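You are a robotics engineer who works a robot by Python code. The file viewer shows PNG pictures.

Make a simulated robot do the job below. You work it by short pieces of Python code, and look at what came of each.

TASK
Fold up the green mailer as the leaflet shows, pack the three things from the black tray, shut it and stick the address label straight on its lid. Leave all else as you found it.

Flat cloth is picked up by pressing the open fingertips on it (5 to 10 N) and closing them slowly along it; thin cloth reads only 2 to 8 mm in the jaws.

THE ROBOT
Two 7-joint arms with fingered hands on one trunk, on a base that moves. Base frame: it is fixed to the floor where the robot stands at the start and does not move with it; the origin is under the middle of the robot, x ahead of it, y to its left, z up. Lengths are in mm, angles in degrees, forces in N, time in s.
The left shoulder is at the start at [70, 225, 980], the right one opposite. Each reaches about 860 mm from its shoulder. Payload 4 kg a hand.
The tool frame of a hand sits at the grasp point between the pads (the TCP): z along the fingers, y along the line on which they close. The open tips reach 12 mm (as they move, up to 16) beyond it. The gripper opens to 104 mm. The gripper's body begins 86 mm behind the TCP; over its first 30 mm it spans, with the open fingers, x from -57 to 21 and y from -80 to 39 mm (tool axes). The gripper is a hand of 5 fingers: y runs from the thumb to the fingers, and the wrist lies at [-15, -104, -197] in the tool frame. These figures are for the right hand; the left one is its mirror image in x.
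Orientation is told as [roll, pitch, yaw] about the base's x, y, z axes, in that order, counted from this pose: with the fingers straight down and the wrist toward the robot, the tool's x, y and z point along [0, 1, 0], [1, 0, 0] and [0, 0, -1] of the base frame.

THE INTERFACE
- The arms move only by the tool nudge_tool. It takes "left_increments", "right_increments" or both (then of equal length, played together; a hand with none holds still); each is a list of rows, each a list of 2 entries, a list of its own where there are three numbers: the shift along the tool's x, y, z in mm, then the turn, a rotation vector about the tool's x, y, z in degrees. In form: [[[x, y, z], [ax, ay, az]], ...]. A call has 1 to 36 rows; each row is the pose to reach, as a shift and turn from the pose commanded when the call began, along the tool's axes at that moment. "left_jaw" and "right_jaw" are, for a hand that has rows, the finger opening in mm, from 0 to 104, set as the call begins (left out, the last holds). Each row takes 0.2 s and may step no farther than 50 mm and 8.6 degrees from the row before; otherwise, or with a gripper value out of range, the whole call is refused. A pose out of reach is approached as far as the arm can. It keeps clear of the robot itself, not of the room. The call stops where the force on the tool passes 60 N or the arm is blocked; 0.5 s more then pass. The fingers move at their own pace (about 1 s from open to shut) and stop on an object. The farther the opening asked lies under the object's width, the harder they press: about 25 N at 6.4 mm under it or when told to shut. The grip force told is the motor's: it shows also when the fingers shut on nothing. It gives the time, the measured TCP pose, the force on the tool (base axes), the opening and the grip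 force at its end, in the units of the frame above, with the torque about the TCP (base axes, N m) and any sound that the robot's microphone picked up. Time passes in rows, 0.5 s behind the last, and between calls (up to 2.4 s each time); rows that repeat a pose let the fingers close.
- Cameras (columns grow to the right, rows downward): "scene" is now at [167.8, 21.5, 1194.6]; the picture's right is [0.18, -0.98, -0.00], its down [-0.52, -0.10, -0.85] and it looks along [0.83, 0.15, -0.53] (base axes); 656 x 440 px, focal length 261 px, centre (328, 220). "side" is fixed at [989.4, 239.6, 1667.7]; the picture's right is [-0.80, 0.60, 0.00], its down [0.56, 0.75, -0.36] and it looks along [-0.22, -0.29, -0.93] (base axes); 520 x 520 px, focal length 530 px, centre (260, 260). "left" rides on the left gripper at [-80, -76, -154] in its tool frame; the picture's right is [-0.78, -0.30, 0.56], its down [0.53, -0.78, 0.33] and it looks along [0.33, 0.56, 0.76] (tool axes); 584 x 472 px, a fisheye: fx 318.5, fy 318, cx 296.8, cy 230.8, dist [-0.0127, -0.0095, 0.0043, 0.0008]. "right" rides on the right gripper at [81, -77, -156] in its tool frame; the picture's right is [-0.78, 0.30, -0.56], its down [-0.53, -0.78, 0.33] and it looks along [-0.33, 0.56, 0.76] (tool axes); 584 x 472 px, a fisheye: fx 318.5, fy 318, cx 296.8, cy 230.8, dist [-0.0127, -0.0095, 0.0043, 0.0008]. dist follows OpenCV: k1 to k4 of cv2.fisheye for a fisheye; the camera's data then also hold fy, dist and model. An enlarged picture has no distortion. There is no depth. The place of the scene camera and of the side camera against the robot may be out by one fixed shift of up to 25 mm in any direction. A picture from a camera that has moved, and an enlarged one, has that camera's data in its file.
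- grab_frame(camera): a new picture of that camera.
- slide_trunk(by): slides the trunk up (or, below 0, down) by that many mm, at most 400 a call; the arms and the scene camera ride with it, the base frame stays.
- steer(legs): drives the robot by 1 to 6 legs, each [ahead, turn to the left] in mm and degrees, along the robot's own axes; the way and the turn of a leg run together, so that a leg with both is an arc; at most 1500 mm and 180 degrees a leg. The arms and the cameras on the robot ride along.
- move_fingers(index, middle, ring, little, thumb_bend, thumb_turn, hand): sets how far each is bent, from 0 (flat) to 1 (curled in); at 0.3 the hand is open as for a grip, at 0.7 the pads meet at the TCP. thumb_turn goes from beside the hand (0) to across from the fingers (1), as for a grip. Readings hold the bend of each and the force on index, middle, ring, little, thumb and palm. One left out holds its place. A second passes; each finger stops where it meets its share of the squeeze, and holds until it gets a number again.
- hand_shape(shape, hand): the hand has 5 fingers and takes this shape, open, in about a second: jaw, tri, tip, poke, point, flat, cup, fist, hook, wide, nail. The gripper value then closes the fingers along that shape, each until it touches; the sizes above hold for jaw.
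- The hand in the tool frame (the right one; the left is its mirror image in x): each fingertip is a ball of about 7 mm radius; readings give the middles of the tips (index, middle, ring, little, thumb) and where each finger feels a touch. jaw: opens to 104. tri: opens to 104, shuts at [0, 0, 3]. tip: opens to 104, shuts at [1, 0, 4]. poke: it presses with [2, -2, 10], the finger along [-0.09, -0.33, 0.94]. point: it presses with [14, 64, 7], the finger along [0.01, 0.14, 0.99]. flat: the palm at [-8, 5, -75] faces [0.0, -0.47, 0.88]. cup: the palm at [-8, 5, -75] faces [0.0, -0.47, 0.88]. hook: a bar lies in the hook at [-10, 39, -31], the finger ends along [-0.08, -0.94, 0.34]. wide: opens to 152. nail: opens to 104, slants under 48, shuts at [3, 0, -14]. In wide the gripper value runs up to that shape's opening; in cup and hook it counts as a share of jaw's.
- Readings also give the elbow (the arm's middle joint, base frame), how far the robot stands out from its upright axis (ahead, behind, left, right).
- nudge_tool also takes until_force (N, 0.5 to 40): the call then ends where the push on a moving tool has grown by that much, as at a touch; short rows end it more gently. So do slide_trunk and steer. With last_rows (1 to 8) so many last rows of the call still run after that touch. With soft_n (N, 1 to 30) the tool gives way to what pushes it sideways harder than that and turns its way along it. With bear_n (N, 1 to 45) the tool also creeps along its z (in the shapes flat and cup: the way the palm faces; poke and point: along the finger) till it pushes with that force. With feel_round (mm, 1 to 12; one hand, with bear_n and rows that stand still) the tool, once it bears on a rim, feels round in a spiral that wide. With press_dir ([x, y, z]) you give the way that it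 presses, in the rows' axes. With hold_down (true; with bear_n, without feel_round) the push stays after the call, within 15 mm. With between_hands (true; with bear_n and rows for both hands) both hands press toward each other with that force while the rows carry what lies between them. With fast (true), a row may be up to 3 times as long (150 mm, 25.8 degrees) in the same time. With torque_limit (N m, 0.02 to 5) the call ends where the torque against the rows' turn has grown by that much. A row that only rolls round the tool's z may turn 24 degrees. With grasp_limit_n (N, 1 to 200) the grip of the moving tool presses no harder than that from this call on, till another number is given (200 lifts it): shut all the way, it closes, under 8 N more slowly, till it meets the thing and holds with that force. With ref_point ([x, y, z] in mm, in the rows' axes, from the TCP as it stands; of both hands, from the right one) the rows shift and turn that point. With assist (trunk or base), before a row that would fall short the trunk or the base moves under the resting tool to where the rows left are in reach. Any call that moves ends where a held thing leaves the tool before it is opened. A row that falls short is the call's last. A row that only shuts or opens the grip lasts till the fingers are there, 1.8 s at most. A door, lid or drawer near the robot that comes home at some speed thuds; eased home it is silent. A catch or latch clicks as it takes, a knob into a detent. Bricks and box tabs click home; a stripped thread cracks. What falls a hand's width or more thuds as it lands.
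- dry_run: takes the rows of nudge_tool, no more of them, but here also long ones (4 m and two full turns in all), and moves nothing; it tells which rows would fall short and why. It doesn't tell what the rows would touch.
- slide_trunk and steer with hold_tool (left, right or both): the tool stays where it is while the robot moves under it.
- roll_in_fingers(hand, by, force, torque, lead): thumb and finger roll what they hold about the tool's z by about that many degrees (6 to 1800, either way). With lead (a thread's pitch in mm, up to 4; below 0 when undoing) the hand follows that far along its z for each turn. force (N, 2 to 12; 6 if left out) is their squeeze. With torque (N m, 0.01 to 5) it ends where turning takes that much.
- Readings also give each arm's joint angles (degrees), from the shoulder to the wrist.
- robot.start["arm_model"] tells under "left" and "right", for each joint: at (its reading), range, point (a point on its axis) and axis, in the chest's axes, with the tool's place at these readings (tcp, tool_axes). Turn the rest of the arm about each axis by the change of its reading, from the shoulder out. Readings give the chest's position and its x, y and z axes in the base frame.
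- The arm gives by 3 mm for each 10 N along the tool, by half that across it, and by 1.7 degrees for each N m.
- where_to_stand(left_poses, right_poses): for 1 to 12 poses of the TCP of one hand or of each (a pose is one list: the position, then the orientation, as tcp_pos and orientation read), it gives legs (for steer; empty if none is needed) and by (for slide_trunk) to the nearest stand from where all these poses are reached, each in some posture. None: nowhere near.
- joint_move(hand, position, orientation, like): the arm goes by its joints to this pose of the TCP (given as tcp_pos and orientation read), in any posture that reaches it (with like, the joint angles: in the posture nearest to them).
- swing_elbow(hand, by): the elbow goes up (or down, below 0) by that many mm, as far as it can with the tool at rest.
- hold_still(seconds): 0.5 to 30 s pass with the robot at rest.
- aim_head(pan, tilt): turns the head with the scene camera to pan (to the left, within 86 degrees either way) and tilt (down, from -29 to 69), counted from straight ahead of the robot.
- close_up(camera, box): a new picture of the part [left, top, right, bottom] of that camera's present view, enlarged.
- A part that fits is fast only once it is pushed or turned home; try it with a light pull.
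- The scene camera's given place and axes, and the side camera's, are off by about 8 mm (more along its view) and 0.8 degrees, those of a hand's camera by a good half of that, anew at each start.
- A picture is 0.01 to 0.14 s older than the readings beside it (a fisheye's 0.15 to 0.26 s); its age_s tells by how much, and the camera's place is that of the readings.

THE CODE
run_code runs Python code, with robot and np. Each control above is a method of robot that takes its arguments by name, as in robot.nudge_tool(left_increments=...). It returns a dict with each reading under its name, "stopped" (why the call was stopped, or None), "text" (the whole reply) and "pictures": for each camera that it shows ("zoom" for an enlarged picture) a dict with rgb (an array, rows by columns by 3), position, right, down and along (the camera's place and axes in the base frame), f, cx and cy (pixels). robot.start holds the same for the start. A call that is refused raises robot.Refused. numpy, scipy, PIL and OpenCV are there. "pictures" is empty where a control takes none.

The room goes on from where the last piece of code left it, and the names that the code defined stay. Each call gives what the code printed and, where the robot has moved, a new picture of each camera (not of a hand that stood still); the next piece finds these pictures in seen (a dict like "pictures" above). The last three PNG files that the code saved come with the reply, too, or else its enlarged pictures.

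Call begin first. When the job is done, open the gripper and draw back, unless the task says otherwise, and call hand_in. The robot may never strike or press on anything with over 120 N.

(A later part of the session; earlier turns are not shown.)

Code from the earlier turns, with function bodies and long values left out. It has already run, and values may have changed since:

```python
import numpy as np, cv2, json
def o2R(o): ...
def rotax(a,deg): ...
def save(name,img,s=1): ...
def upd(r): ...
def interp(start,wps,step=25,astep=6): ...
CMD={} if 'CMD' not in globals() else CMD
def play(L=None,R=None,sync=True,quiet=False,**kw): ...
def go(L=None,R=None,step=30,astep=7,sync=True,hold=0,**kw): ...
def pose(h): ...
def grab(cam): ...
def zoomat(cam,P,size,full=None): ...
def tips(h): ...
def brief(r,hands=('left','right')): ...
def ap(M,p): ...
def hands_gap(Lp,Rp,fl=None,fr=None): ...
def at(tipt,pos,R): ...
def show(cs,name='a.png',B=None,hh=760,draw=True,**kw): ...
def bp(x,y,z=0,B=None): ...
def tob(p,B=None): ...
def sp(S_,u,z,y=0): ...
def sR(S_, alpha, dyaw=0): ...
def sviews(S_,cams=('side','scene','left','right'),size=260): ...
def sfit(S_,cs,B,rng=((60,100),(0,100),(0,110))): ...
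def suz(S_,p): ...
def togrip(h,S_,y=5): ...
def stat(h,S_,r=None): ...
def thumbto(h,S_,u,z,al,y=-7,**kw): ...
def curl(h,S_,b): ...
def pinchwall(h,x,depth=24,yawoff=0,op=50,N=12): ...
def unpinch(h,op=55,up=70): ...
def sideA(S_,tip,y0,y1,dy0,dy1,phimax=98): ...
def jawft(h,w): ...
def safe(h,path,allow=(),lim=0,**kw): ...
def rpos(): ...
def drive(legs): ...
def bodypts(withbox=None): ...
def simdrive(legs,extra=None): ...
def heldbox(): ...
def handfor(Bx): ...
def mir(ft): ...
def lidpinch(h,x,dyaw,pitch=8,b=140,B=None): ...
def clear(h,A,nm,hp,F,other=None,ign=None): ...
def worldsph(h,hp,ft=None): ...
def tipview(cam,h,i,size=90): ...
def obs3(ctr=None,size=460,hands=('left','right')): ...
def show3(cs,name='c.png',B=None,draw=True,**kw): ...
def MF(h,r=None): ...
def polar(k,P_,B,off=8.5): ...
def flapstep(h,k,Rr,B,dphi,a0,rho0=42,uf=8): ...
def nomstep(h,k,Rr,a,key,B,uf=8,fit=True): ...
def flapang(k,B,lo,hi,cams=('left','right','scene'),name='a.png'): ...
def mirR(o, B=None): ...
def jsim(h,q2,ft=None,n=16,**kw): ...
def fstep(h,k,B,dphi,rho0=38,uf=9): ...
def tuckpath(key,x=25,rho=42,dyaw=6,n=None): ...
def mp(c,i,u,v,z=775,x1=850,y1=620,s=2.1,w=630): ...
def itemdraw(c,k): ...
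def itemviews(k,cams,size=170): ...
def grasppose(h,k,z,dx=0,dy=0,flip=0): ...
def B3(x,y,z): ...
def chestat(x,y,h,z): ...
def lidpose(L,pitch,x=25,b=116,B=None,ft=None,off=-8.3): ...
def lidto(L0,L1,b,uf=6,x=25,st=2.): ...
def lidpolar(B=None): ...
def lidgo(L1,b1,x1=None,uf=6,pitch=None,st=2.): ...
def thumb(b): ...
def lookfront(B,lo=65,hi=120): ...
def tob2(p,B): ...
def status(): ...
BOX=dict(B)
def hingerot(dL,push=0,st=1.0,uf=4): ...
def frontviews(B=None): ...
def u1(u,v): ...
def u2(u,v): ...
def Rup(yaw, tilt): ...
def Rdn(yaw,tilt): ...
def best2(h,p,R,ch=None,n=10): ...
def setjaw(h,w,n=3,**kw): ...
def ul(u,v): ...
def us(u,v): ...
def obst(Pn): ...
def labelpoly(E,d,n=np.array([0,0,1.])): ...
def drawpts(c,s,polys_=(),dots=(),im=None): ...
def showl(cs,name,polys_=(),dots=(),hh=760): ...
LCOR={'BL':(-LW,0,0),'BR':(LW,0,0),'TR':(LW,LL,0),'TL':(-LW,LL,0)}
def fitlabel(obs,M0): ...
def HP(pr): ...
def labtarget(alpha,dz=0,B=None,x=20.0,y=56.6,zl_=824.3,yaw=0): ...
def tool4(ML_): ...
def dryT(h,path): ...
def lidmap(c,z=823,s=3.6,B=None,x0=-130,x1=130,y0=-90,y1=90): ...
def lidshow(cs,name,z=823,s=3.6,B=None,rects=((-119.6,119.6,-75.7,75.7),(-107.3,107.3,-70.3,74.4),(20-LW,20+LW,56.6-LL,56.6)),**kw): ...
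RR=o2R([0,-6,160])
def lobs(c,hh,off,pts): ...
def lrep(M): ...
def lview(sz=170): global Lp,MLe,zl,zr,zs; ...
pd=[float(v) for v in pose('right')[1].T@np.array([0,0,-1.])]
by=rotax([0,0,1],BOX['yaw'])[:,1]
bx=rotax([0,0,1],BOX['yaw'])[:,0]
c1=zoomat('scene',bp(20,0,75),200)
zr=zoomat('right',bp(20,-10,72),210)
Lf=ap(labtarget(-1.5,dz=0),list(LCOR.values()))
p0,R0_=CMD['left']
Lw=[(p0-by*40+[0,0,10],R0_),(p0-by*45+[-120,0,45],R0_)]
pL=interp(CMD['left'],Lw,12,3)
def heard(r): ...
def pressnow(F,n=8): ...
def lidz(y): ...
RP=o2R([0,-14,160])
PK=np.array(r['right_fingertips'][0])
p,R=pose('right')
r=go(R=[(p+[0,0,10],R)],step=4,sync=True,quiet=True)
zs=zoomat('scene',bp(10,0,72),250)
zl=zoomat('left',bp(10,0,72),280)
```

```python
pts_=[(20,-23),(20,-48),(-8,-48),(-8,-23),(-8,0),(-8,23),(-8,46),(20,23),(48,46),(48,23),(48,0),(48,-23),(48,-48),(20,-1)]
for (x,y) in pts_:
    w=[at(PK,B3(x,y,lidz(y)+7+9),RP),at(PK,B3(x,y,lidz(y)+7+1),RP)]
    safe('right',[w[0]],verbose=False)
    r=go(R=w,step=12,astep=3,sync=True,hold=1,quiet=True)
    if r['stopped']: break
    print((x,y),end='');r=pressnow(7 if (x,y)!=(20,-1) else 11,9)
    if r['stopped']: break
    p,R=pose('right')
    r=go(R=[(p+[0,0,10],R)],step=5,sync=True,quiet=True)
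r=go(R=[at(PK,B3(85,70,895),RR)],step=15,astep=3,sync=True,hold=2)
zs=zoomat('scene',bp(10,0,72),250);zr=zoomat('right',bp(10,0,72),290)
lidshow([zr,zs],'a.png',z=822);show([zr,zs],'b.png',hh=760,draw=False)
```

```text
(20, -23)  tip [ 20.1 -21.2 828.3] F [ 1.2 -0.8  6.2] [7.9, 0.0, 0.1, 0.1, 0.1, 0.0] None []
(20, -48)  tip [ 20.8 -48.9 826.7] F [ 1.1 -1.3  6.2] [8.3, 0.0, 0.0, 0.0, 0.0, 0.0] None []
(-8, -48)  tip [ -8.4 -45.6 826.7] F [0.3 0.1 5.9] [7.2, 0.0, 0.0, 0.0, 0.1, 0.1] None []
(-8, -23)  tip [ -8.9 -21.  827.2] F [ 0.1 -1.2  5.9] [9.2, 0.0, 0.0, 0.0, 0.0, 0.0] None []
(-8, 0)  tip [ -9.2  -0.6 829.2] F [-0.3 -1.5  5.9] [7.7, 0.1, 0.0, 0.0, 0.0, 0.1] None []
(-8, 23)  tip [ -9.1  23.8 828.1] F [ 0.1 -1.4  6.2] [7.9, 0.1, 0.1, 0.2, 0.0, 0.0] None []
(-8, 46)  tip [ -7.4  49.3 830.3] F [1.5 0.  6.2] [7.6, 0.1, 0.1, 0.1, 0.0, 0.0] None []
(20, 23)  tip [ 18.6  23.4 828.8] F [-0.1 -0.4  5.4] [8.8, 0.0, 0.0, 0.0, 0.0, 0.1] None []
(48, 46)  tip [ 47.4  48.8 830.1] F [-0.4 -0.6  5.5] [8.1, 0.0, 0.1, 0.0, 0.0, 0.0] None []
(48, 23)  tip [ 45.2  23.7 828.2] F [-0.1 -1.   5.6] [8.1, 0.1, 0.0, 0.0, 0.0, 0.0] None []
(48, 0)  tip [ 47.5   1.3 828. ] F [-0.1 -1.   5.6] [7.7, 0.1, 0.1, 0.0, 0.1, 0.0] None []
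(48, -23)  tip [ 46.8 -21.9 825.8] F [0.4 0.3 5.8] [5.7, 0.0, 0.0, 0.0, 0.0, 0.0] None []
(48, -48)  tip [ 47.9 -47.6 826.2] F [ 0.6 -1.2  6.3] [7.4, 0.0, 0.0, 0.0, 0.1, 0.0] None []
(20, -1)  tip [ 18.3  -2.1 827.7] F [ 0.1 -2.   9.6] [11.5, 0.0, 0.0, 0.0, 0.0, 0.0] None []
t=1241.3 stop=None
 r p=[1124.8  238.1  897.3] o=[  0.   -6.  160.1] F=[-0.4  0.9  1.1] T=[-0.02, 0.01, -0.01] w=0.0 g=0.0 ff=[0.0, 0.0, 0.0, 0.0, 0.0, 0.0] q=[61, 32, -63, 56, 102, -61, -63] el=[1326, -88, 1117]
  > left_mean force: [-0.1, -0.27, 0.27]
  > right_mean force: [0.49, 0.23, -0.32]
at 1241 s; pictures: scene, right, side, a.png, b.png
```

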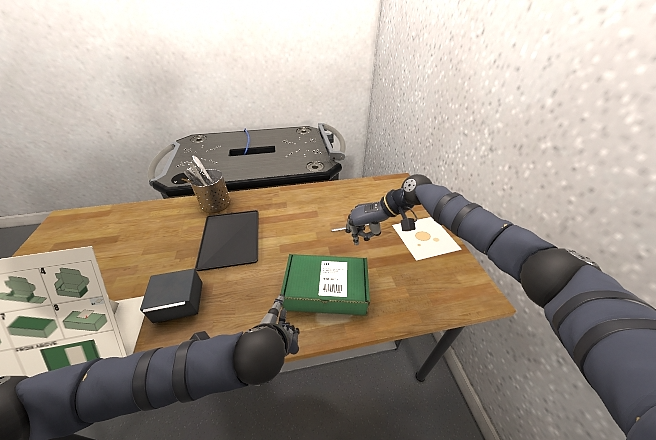

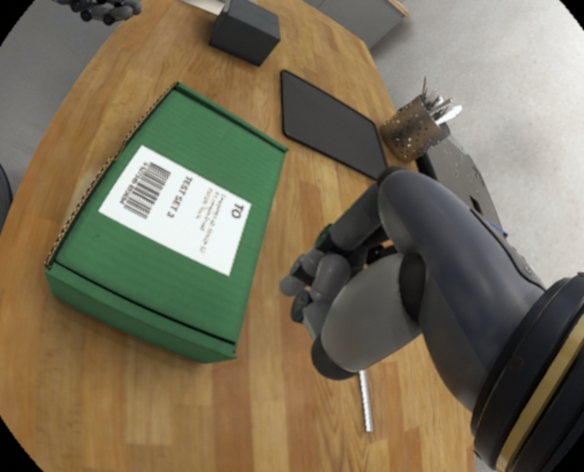

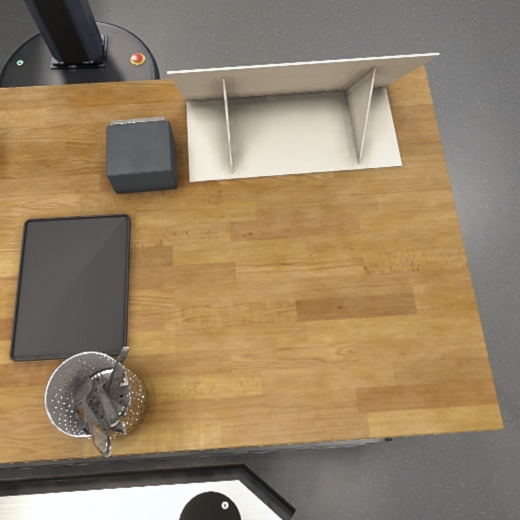

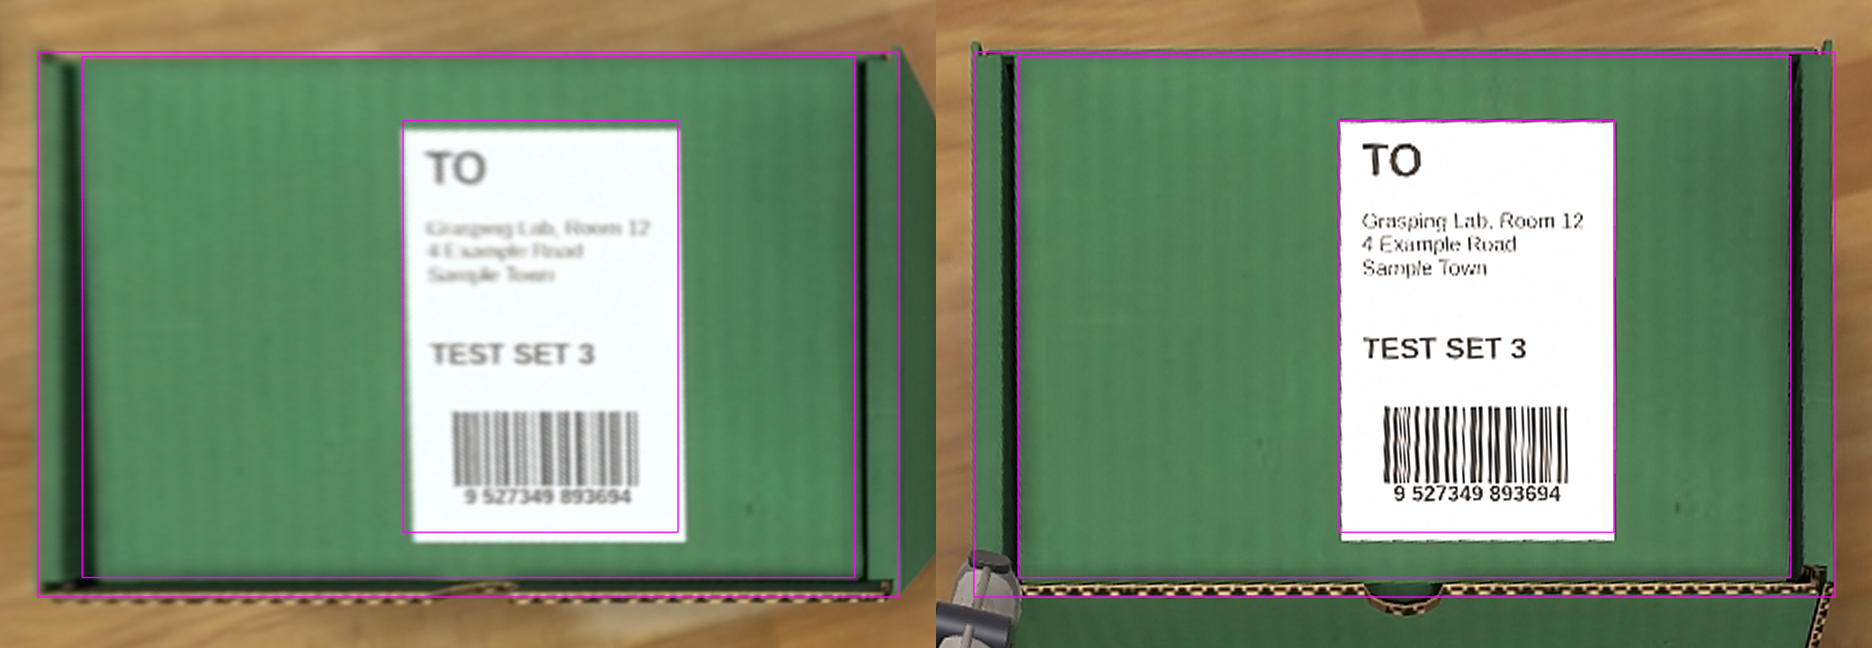

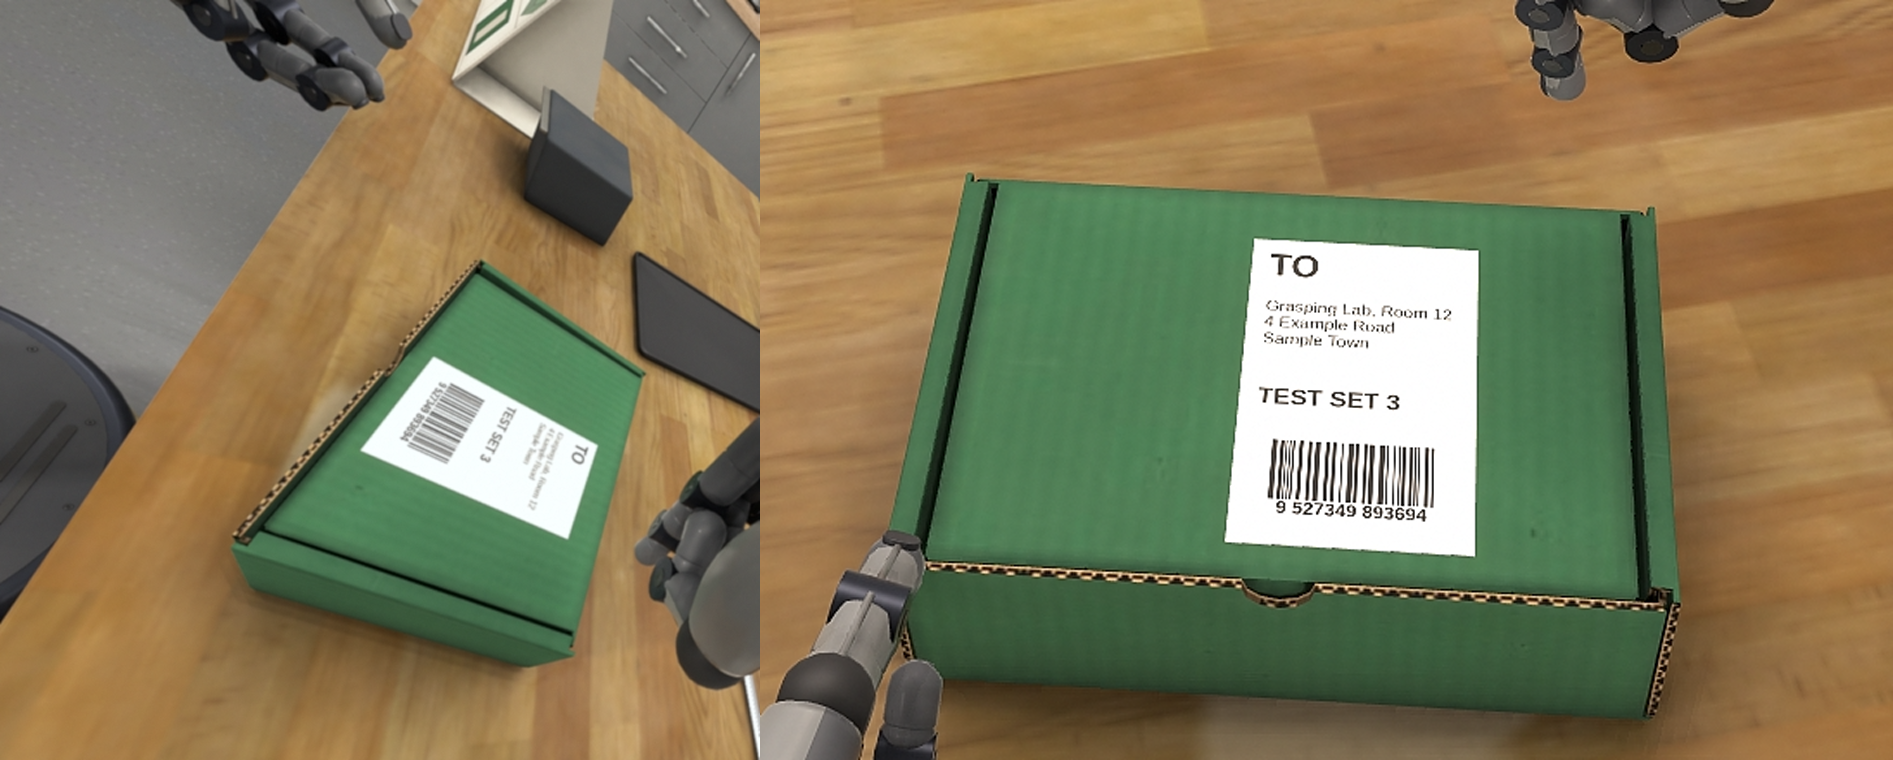

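```python
ref=lidmap(zs,822,6,x0=-130,x1=130)[0]
x,y=28,-10
r=go(R=[at(PK,B3(x,y,lidz(y)+7+12),RP),at(PK,B3(x,y,lidz(y)+7+1),RP)],step=12,astep=3,sync=True,hold=1,quiet=True)
r=pressnow(1.5,8)
R=pose('right')[1];pd=[float(v) for v in R.T@np.array([0,0,-1.])]
for k in range(3):
    d=R.T@(-bx*5)
    rows=[[[float(v) for v in d*(i+1)/4],[0,0,0]] for i in range(4)]
    r=upd(robot.nudge_tool(right_increments=rows+rows[-1:]*2,bear_n=1.5,press_dir=pd));CMD.pop('right',None)
    print(np.round(tob(tips('right')[0])+[0,0,751.3],1),MF('right'),r['right_finger forces'],r['stopped'])
p,R=pose('right')
r=go(R=[(p+[0,0,12],R),at(PK,B3(85,70,895),RR)],step=12,astep=3,sync=True,hold=2,quiet=True)
zs2=zoomat('scene',bp(10,0,72),250)
lidshow([zs,zs2],'a.png',z=822)
def labrect(c):
    im=lidmap(c,822,6,x0=-40,x1=80,y0=-68,y1=68)[0];m=(im[...,0]>170).astype(np.uint8)
    cn=max(cv2.findContours(m,cv2.RETR_EXTERNAL,cv2.CHAIN_APPROX_NONE)[0],key=cv2.contourArea);(u,v),(w,h),a=cv2.minAreaRect(cn)
    return np.round([u/6-40,68-v/6,w/6,h/6,a],2).tolist()
print(labrect(zs),labrect(zs2))
```

```text
tip [ 26.4  -9.1 828. ] F [0.1 0.2 1. ] [2.6, 0.1, 0.0, 0.1, 0.0, 0.1] None []
[ 23.4 -10.  828.1] [ 0.1 -0.2  1.4] [1.9, 0.0, 0.1, 0.1, 0.0, 0.0] None
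[ 18.1  -9.3 830.7] [ 0.4 -0.2  0.9] [0.8, 0.0, 0.0, 0.0, 0.0, 0.0] None
[ 13.9  -9.9 829.6] [ 0.7 -0.2  1.1] [0.8, 0.0, 0.1, 0.0, 0.0, 0.0] None
[20.25, -1.92, 76.17, 116.5, -0.0] [20.25, -1.83, 116.33, 76.17, 90.0]
at 1253 s; pictures: scene, side, a.png
```

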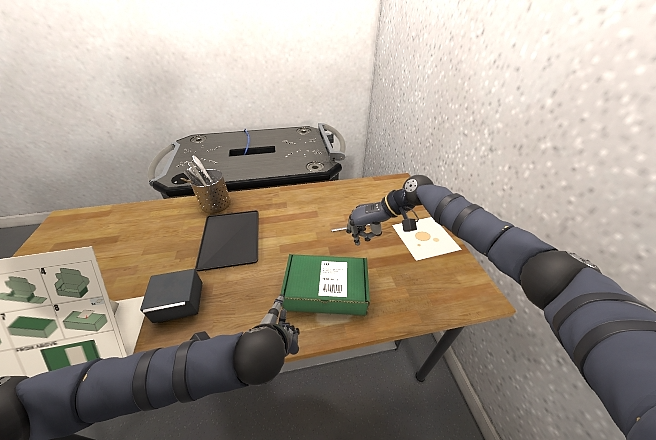

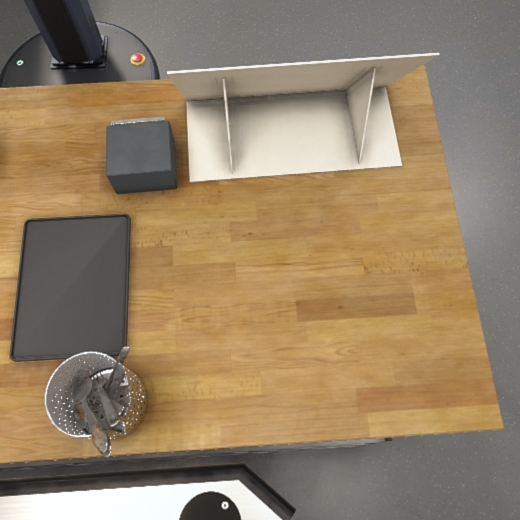

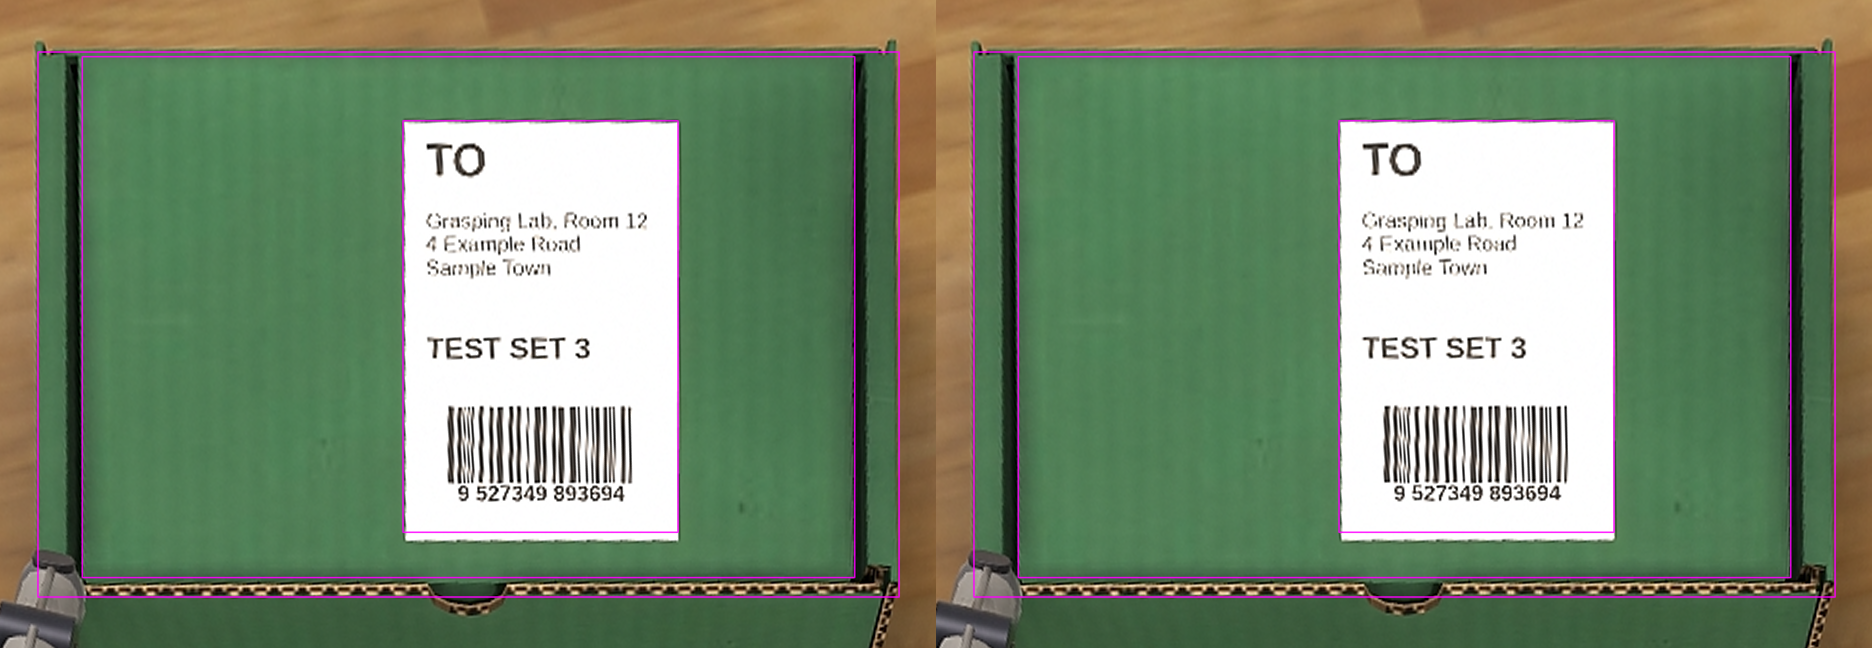

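```python
pl,Rl=pose('left');pr,Rr=pose('right')
Lw=[(pl+[-20,-10,40],Rl)]
Rw=[(pr+[20,-20,60],Rr),(np.array([1220,40,1000.]),o2R([0,-10,135]))]
pL=interp(pose('left'),Lw,15,4);pR=interp(pose('right'),Rw,20,4)
safe('left',pL);safe('right',pR);print(hands_gap(pL,pR))
r=play(L=pL,R=pR,sync=True)
for h in ('left','right'):
    r=upd(robot.hand_shape(shape='jaw',hand=h))
CMD.clear()
r=go(L=[pose('left')],R=[pose('right')],hold=4,left_jaw=104,right_jaw=104,grasp_limit_n=200)
simdrive([[-130,0]])
s0=robot.start['pictures']['side']['rgb'];s1_=grab('side')['rgb']
save('a.png',np.hstack([s0,s1_]),1.8)
```

```text
left rows 4 min joint margin 16 at 3 [62, 33, -95, 128, 25, -87, -97] ik err 0.0 at 3
  
right rows 14 min joint margin 22 at 13 [22, 83, -33, 122, 91, -39, -17] ik err 0.0 at 0
  
(251, 0, 'thumb', 'palm')
t=1256.1 stop=None
 l p=[875.7  54.7 934.4] o=[  -8.1   70.7 -112. ] F=[-0.  -0.5  0.5] T=[0.01, -0.02, -0.03] w=25.0 g=0.1 ff=[0.0, 0.0, 0.0, 0.0, 0.1, 0.0] q=[51, 33, -84, 128, 21, -91, -106] el=[553, -103, 1074]
 r p=[1219.7   39.9 1001.2] o=[ -0.2 -10.1 135.1] F=[ 0.2  0.1 -0.2] T=[0.03, -0.04, 0.01] w=0.0 g=0.1 ff=[0.0, 0.1, 0.0, 0.0, 0.0, 0.0] q=[47, 85, -60, 122, 93, -35, -17] el=[1484, -307, 1228]
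t=1259.0 stop=None
 l p=[875.7  55.1 934.2] o=[  -8.1   70.7 -112. ] F=[ 0.4 -0.7 -0.3] T=[-0.04, -0.01, 0.0] w=98.0 g=0.2 ff=[0.0, 0.0, 0.0, 0.0, 0.1, 0.1] q=[51, 33, -84, 128, 21, -91, -106] el=[553, -103, 1074]
 r p=[1219.9   40.9  999.9] o=[ -0.1 -10.  135.1] F=[ 0.1  0.8 -0.4] T=[0.01, 0.03, -0.04] w=103.8 g=0.0 ff=[0.0, 0.1, 0.0, 0.0, 0.1, 0.1] q=[47, 85, -60, 122, 93, -35, -17] el=[1488, -306, 1228]
  > left_mean force: [-0.27, 0.1, -0.17]
  > right_mean force: [0.15, 0.22, -0.02]
end [ 930. -537.   89.] {'table': 119, 'leaf': 276, 'printer': 253, 'wall': 84, 'shelf': 262}
at 1259 s; pictures: scene, right, left, side, a.png
```

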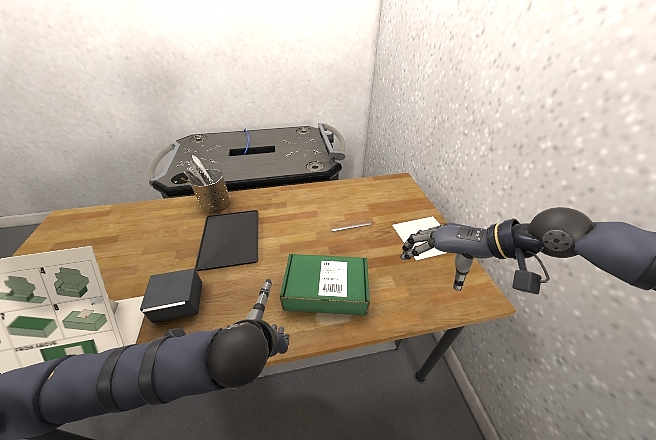

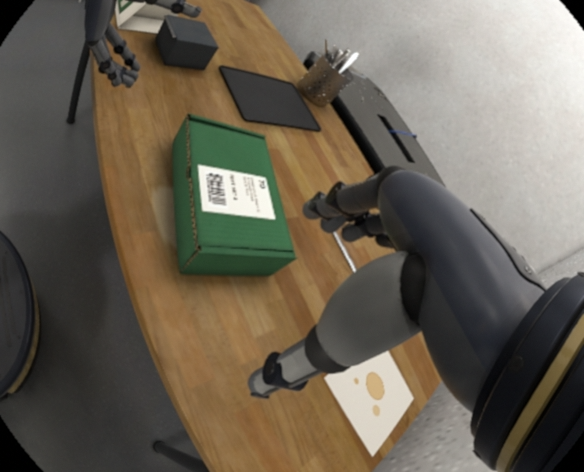

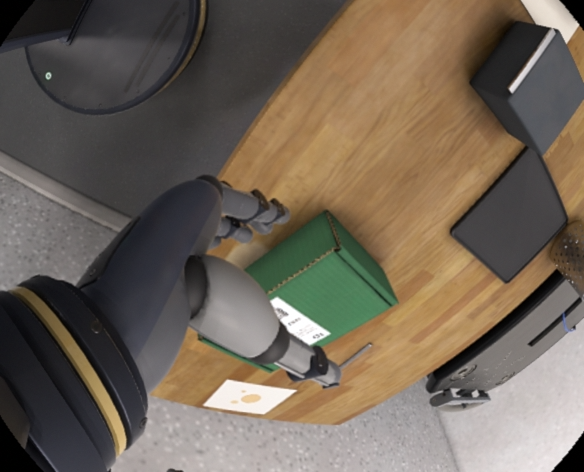

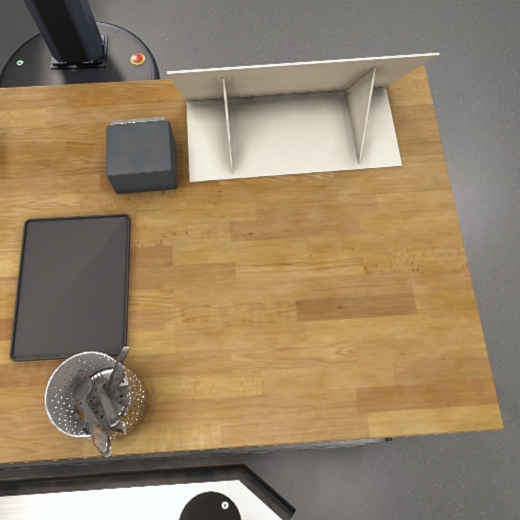

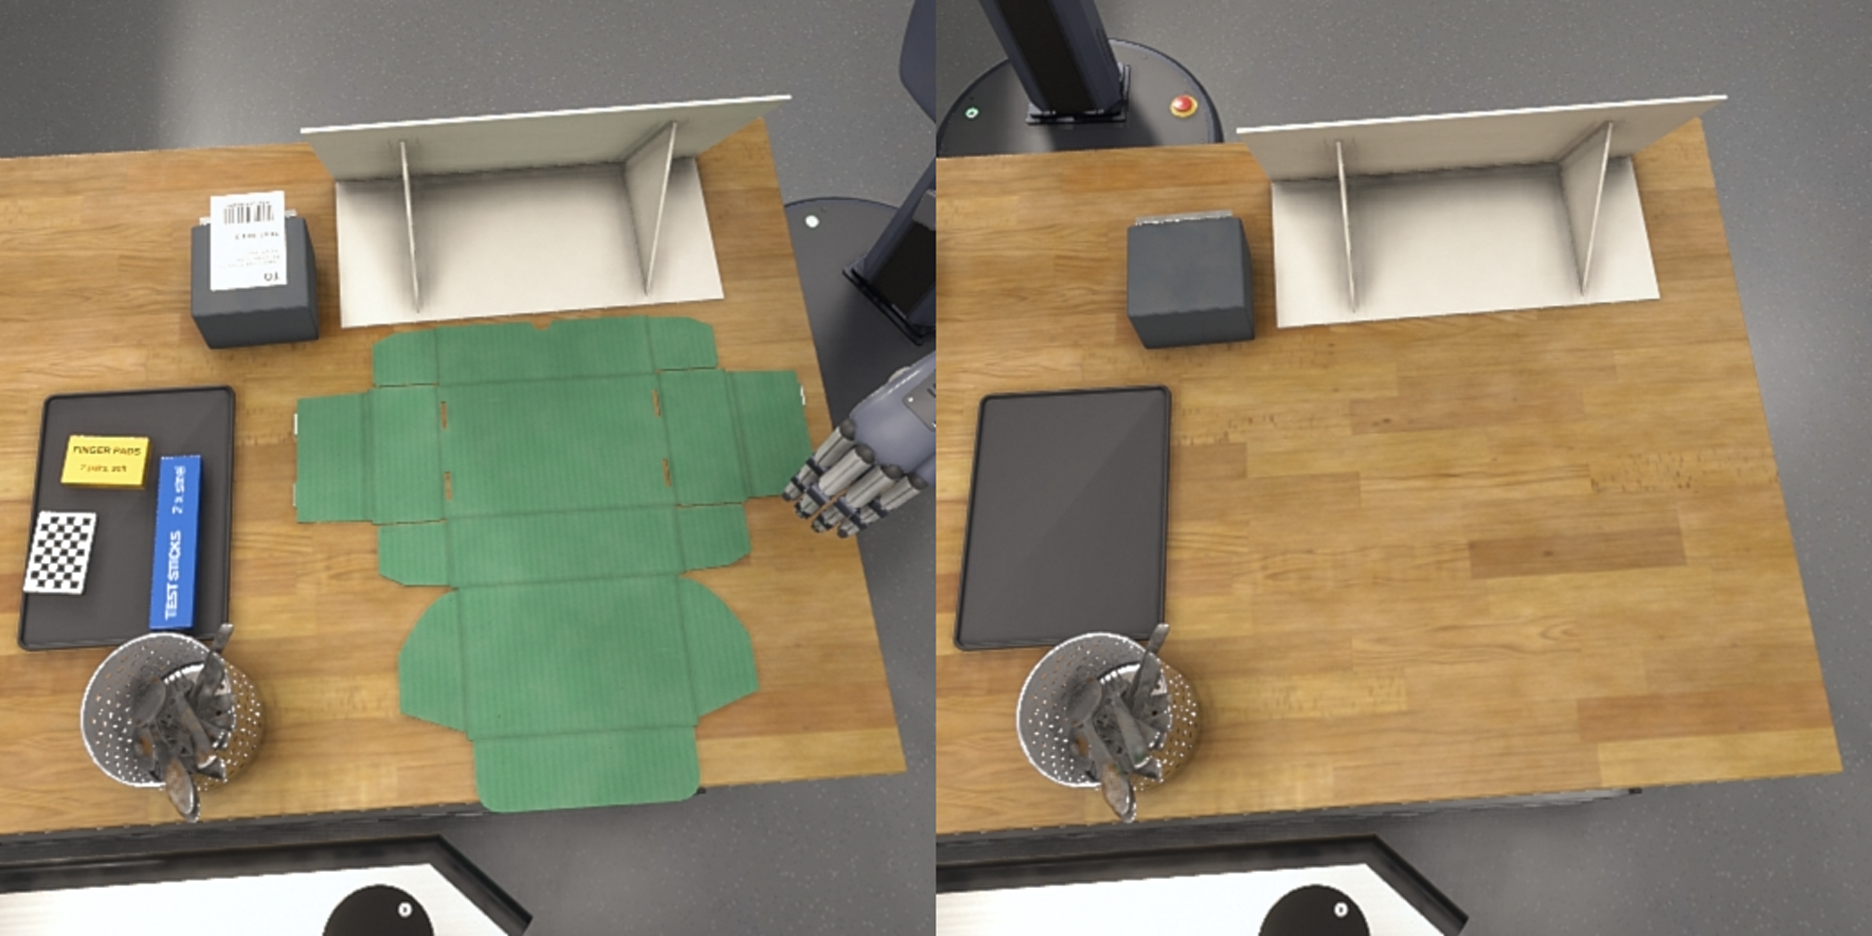

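```python
r=drive([[-100,0]])
r=upd(robot.hold_still(seconds=5));brief(r)
zs=zoomat('scene',bp(0,0,50),260);zr=zoomat('right',bp(0,0,50),300)
show([zr,zs],'a.png',hh=760,draw=False)
```

```text
stop None at [ 928.8 -504.2   88.7] w 98.0 103.8 F [-0.6 -0.2  0.3] [-0.1  0.9  0. ] []
t=1265.8 stop=None
 l p=[872.6 -44.7 933.8] o=[  -8.    70.6 -111.9] F=[-0.1  0.1  0.2] T=[-0.05, -0.01, 0.02] w=98.0 g=0.0 ff=[0.0, 0.1, 0.1, 0.0, 0.0, 0.1] q=[52, 33, -84, 128, 22, -91, -106] el=[548, -206, 1074]
 r p=[1218.   -59.1  999.3] o=[ -0.1 -10.  135.1] F=[-0.4 -0.9  0. ] T=[0.04, -0.02, 0.03] w=103.8 g=0.0 ff=[0.1, 0.0, 0.1, 0.1, 0.1, 0.0] q=[47, 85, -60, 122, 93, -35, -17] el=[1487, -406, 1226]
  > left_mean force: [0.01, 0.17, -0.06]
  > right_mean force: [0.0, 0.01, -0.07]
at 1266 s; pictures: scene, right, left, side, a.png
```

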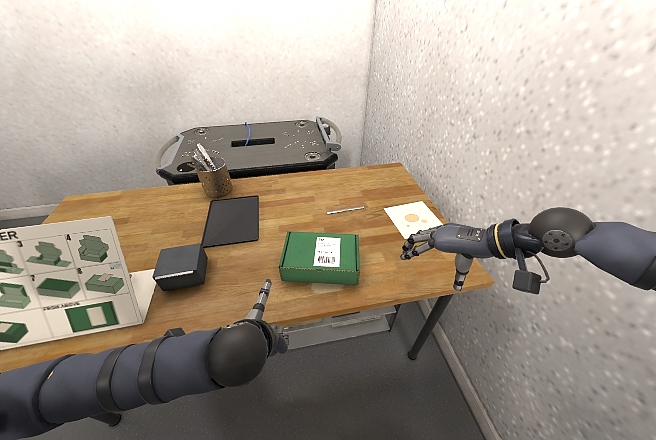

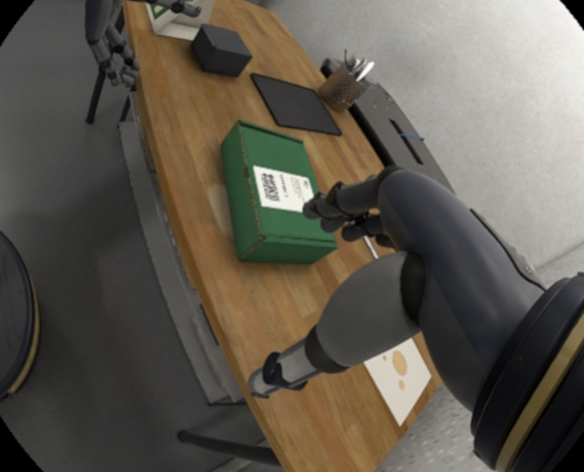

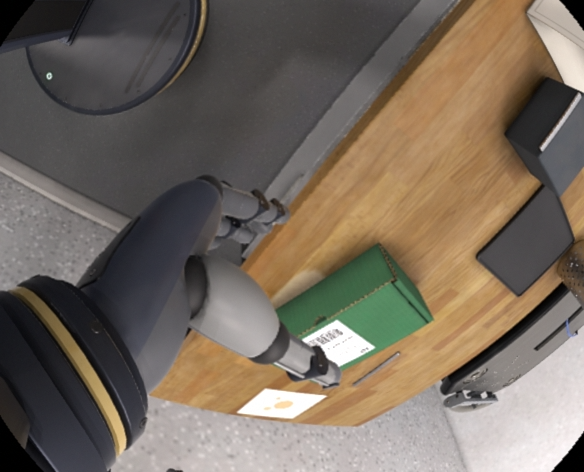

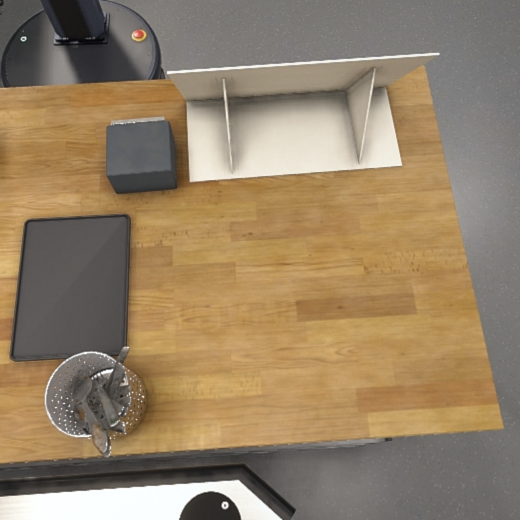

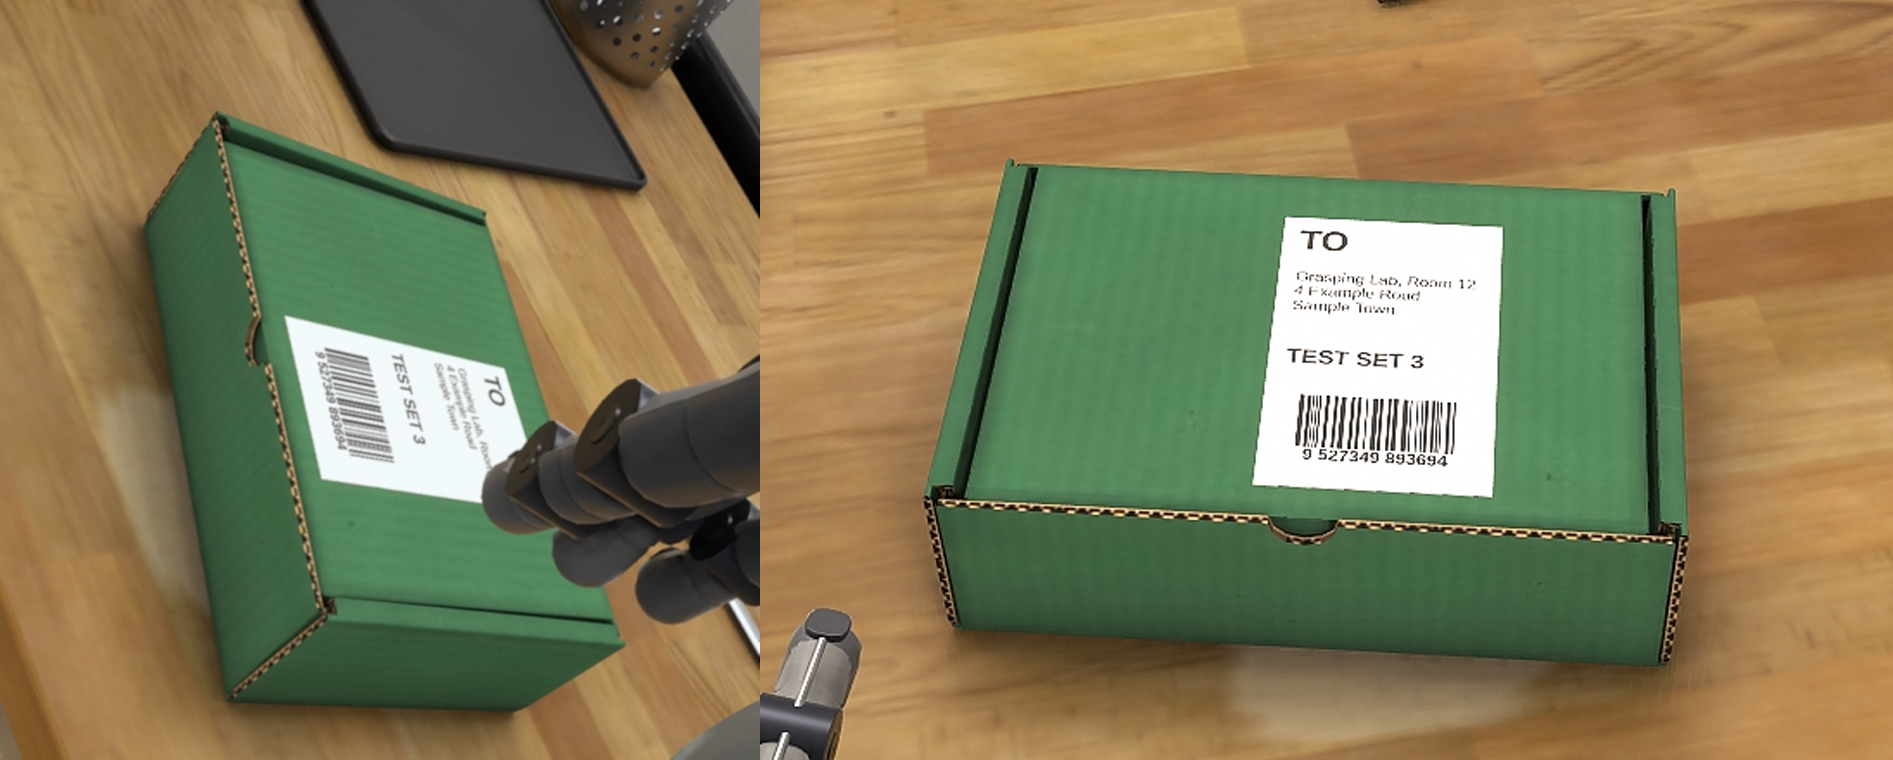

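Request:
hand_in()

```text
Handed in.
```

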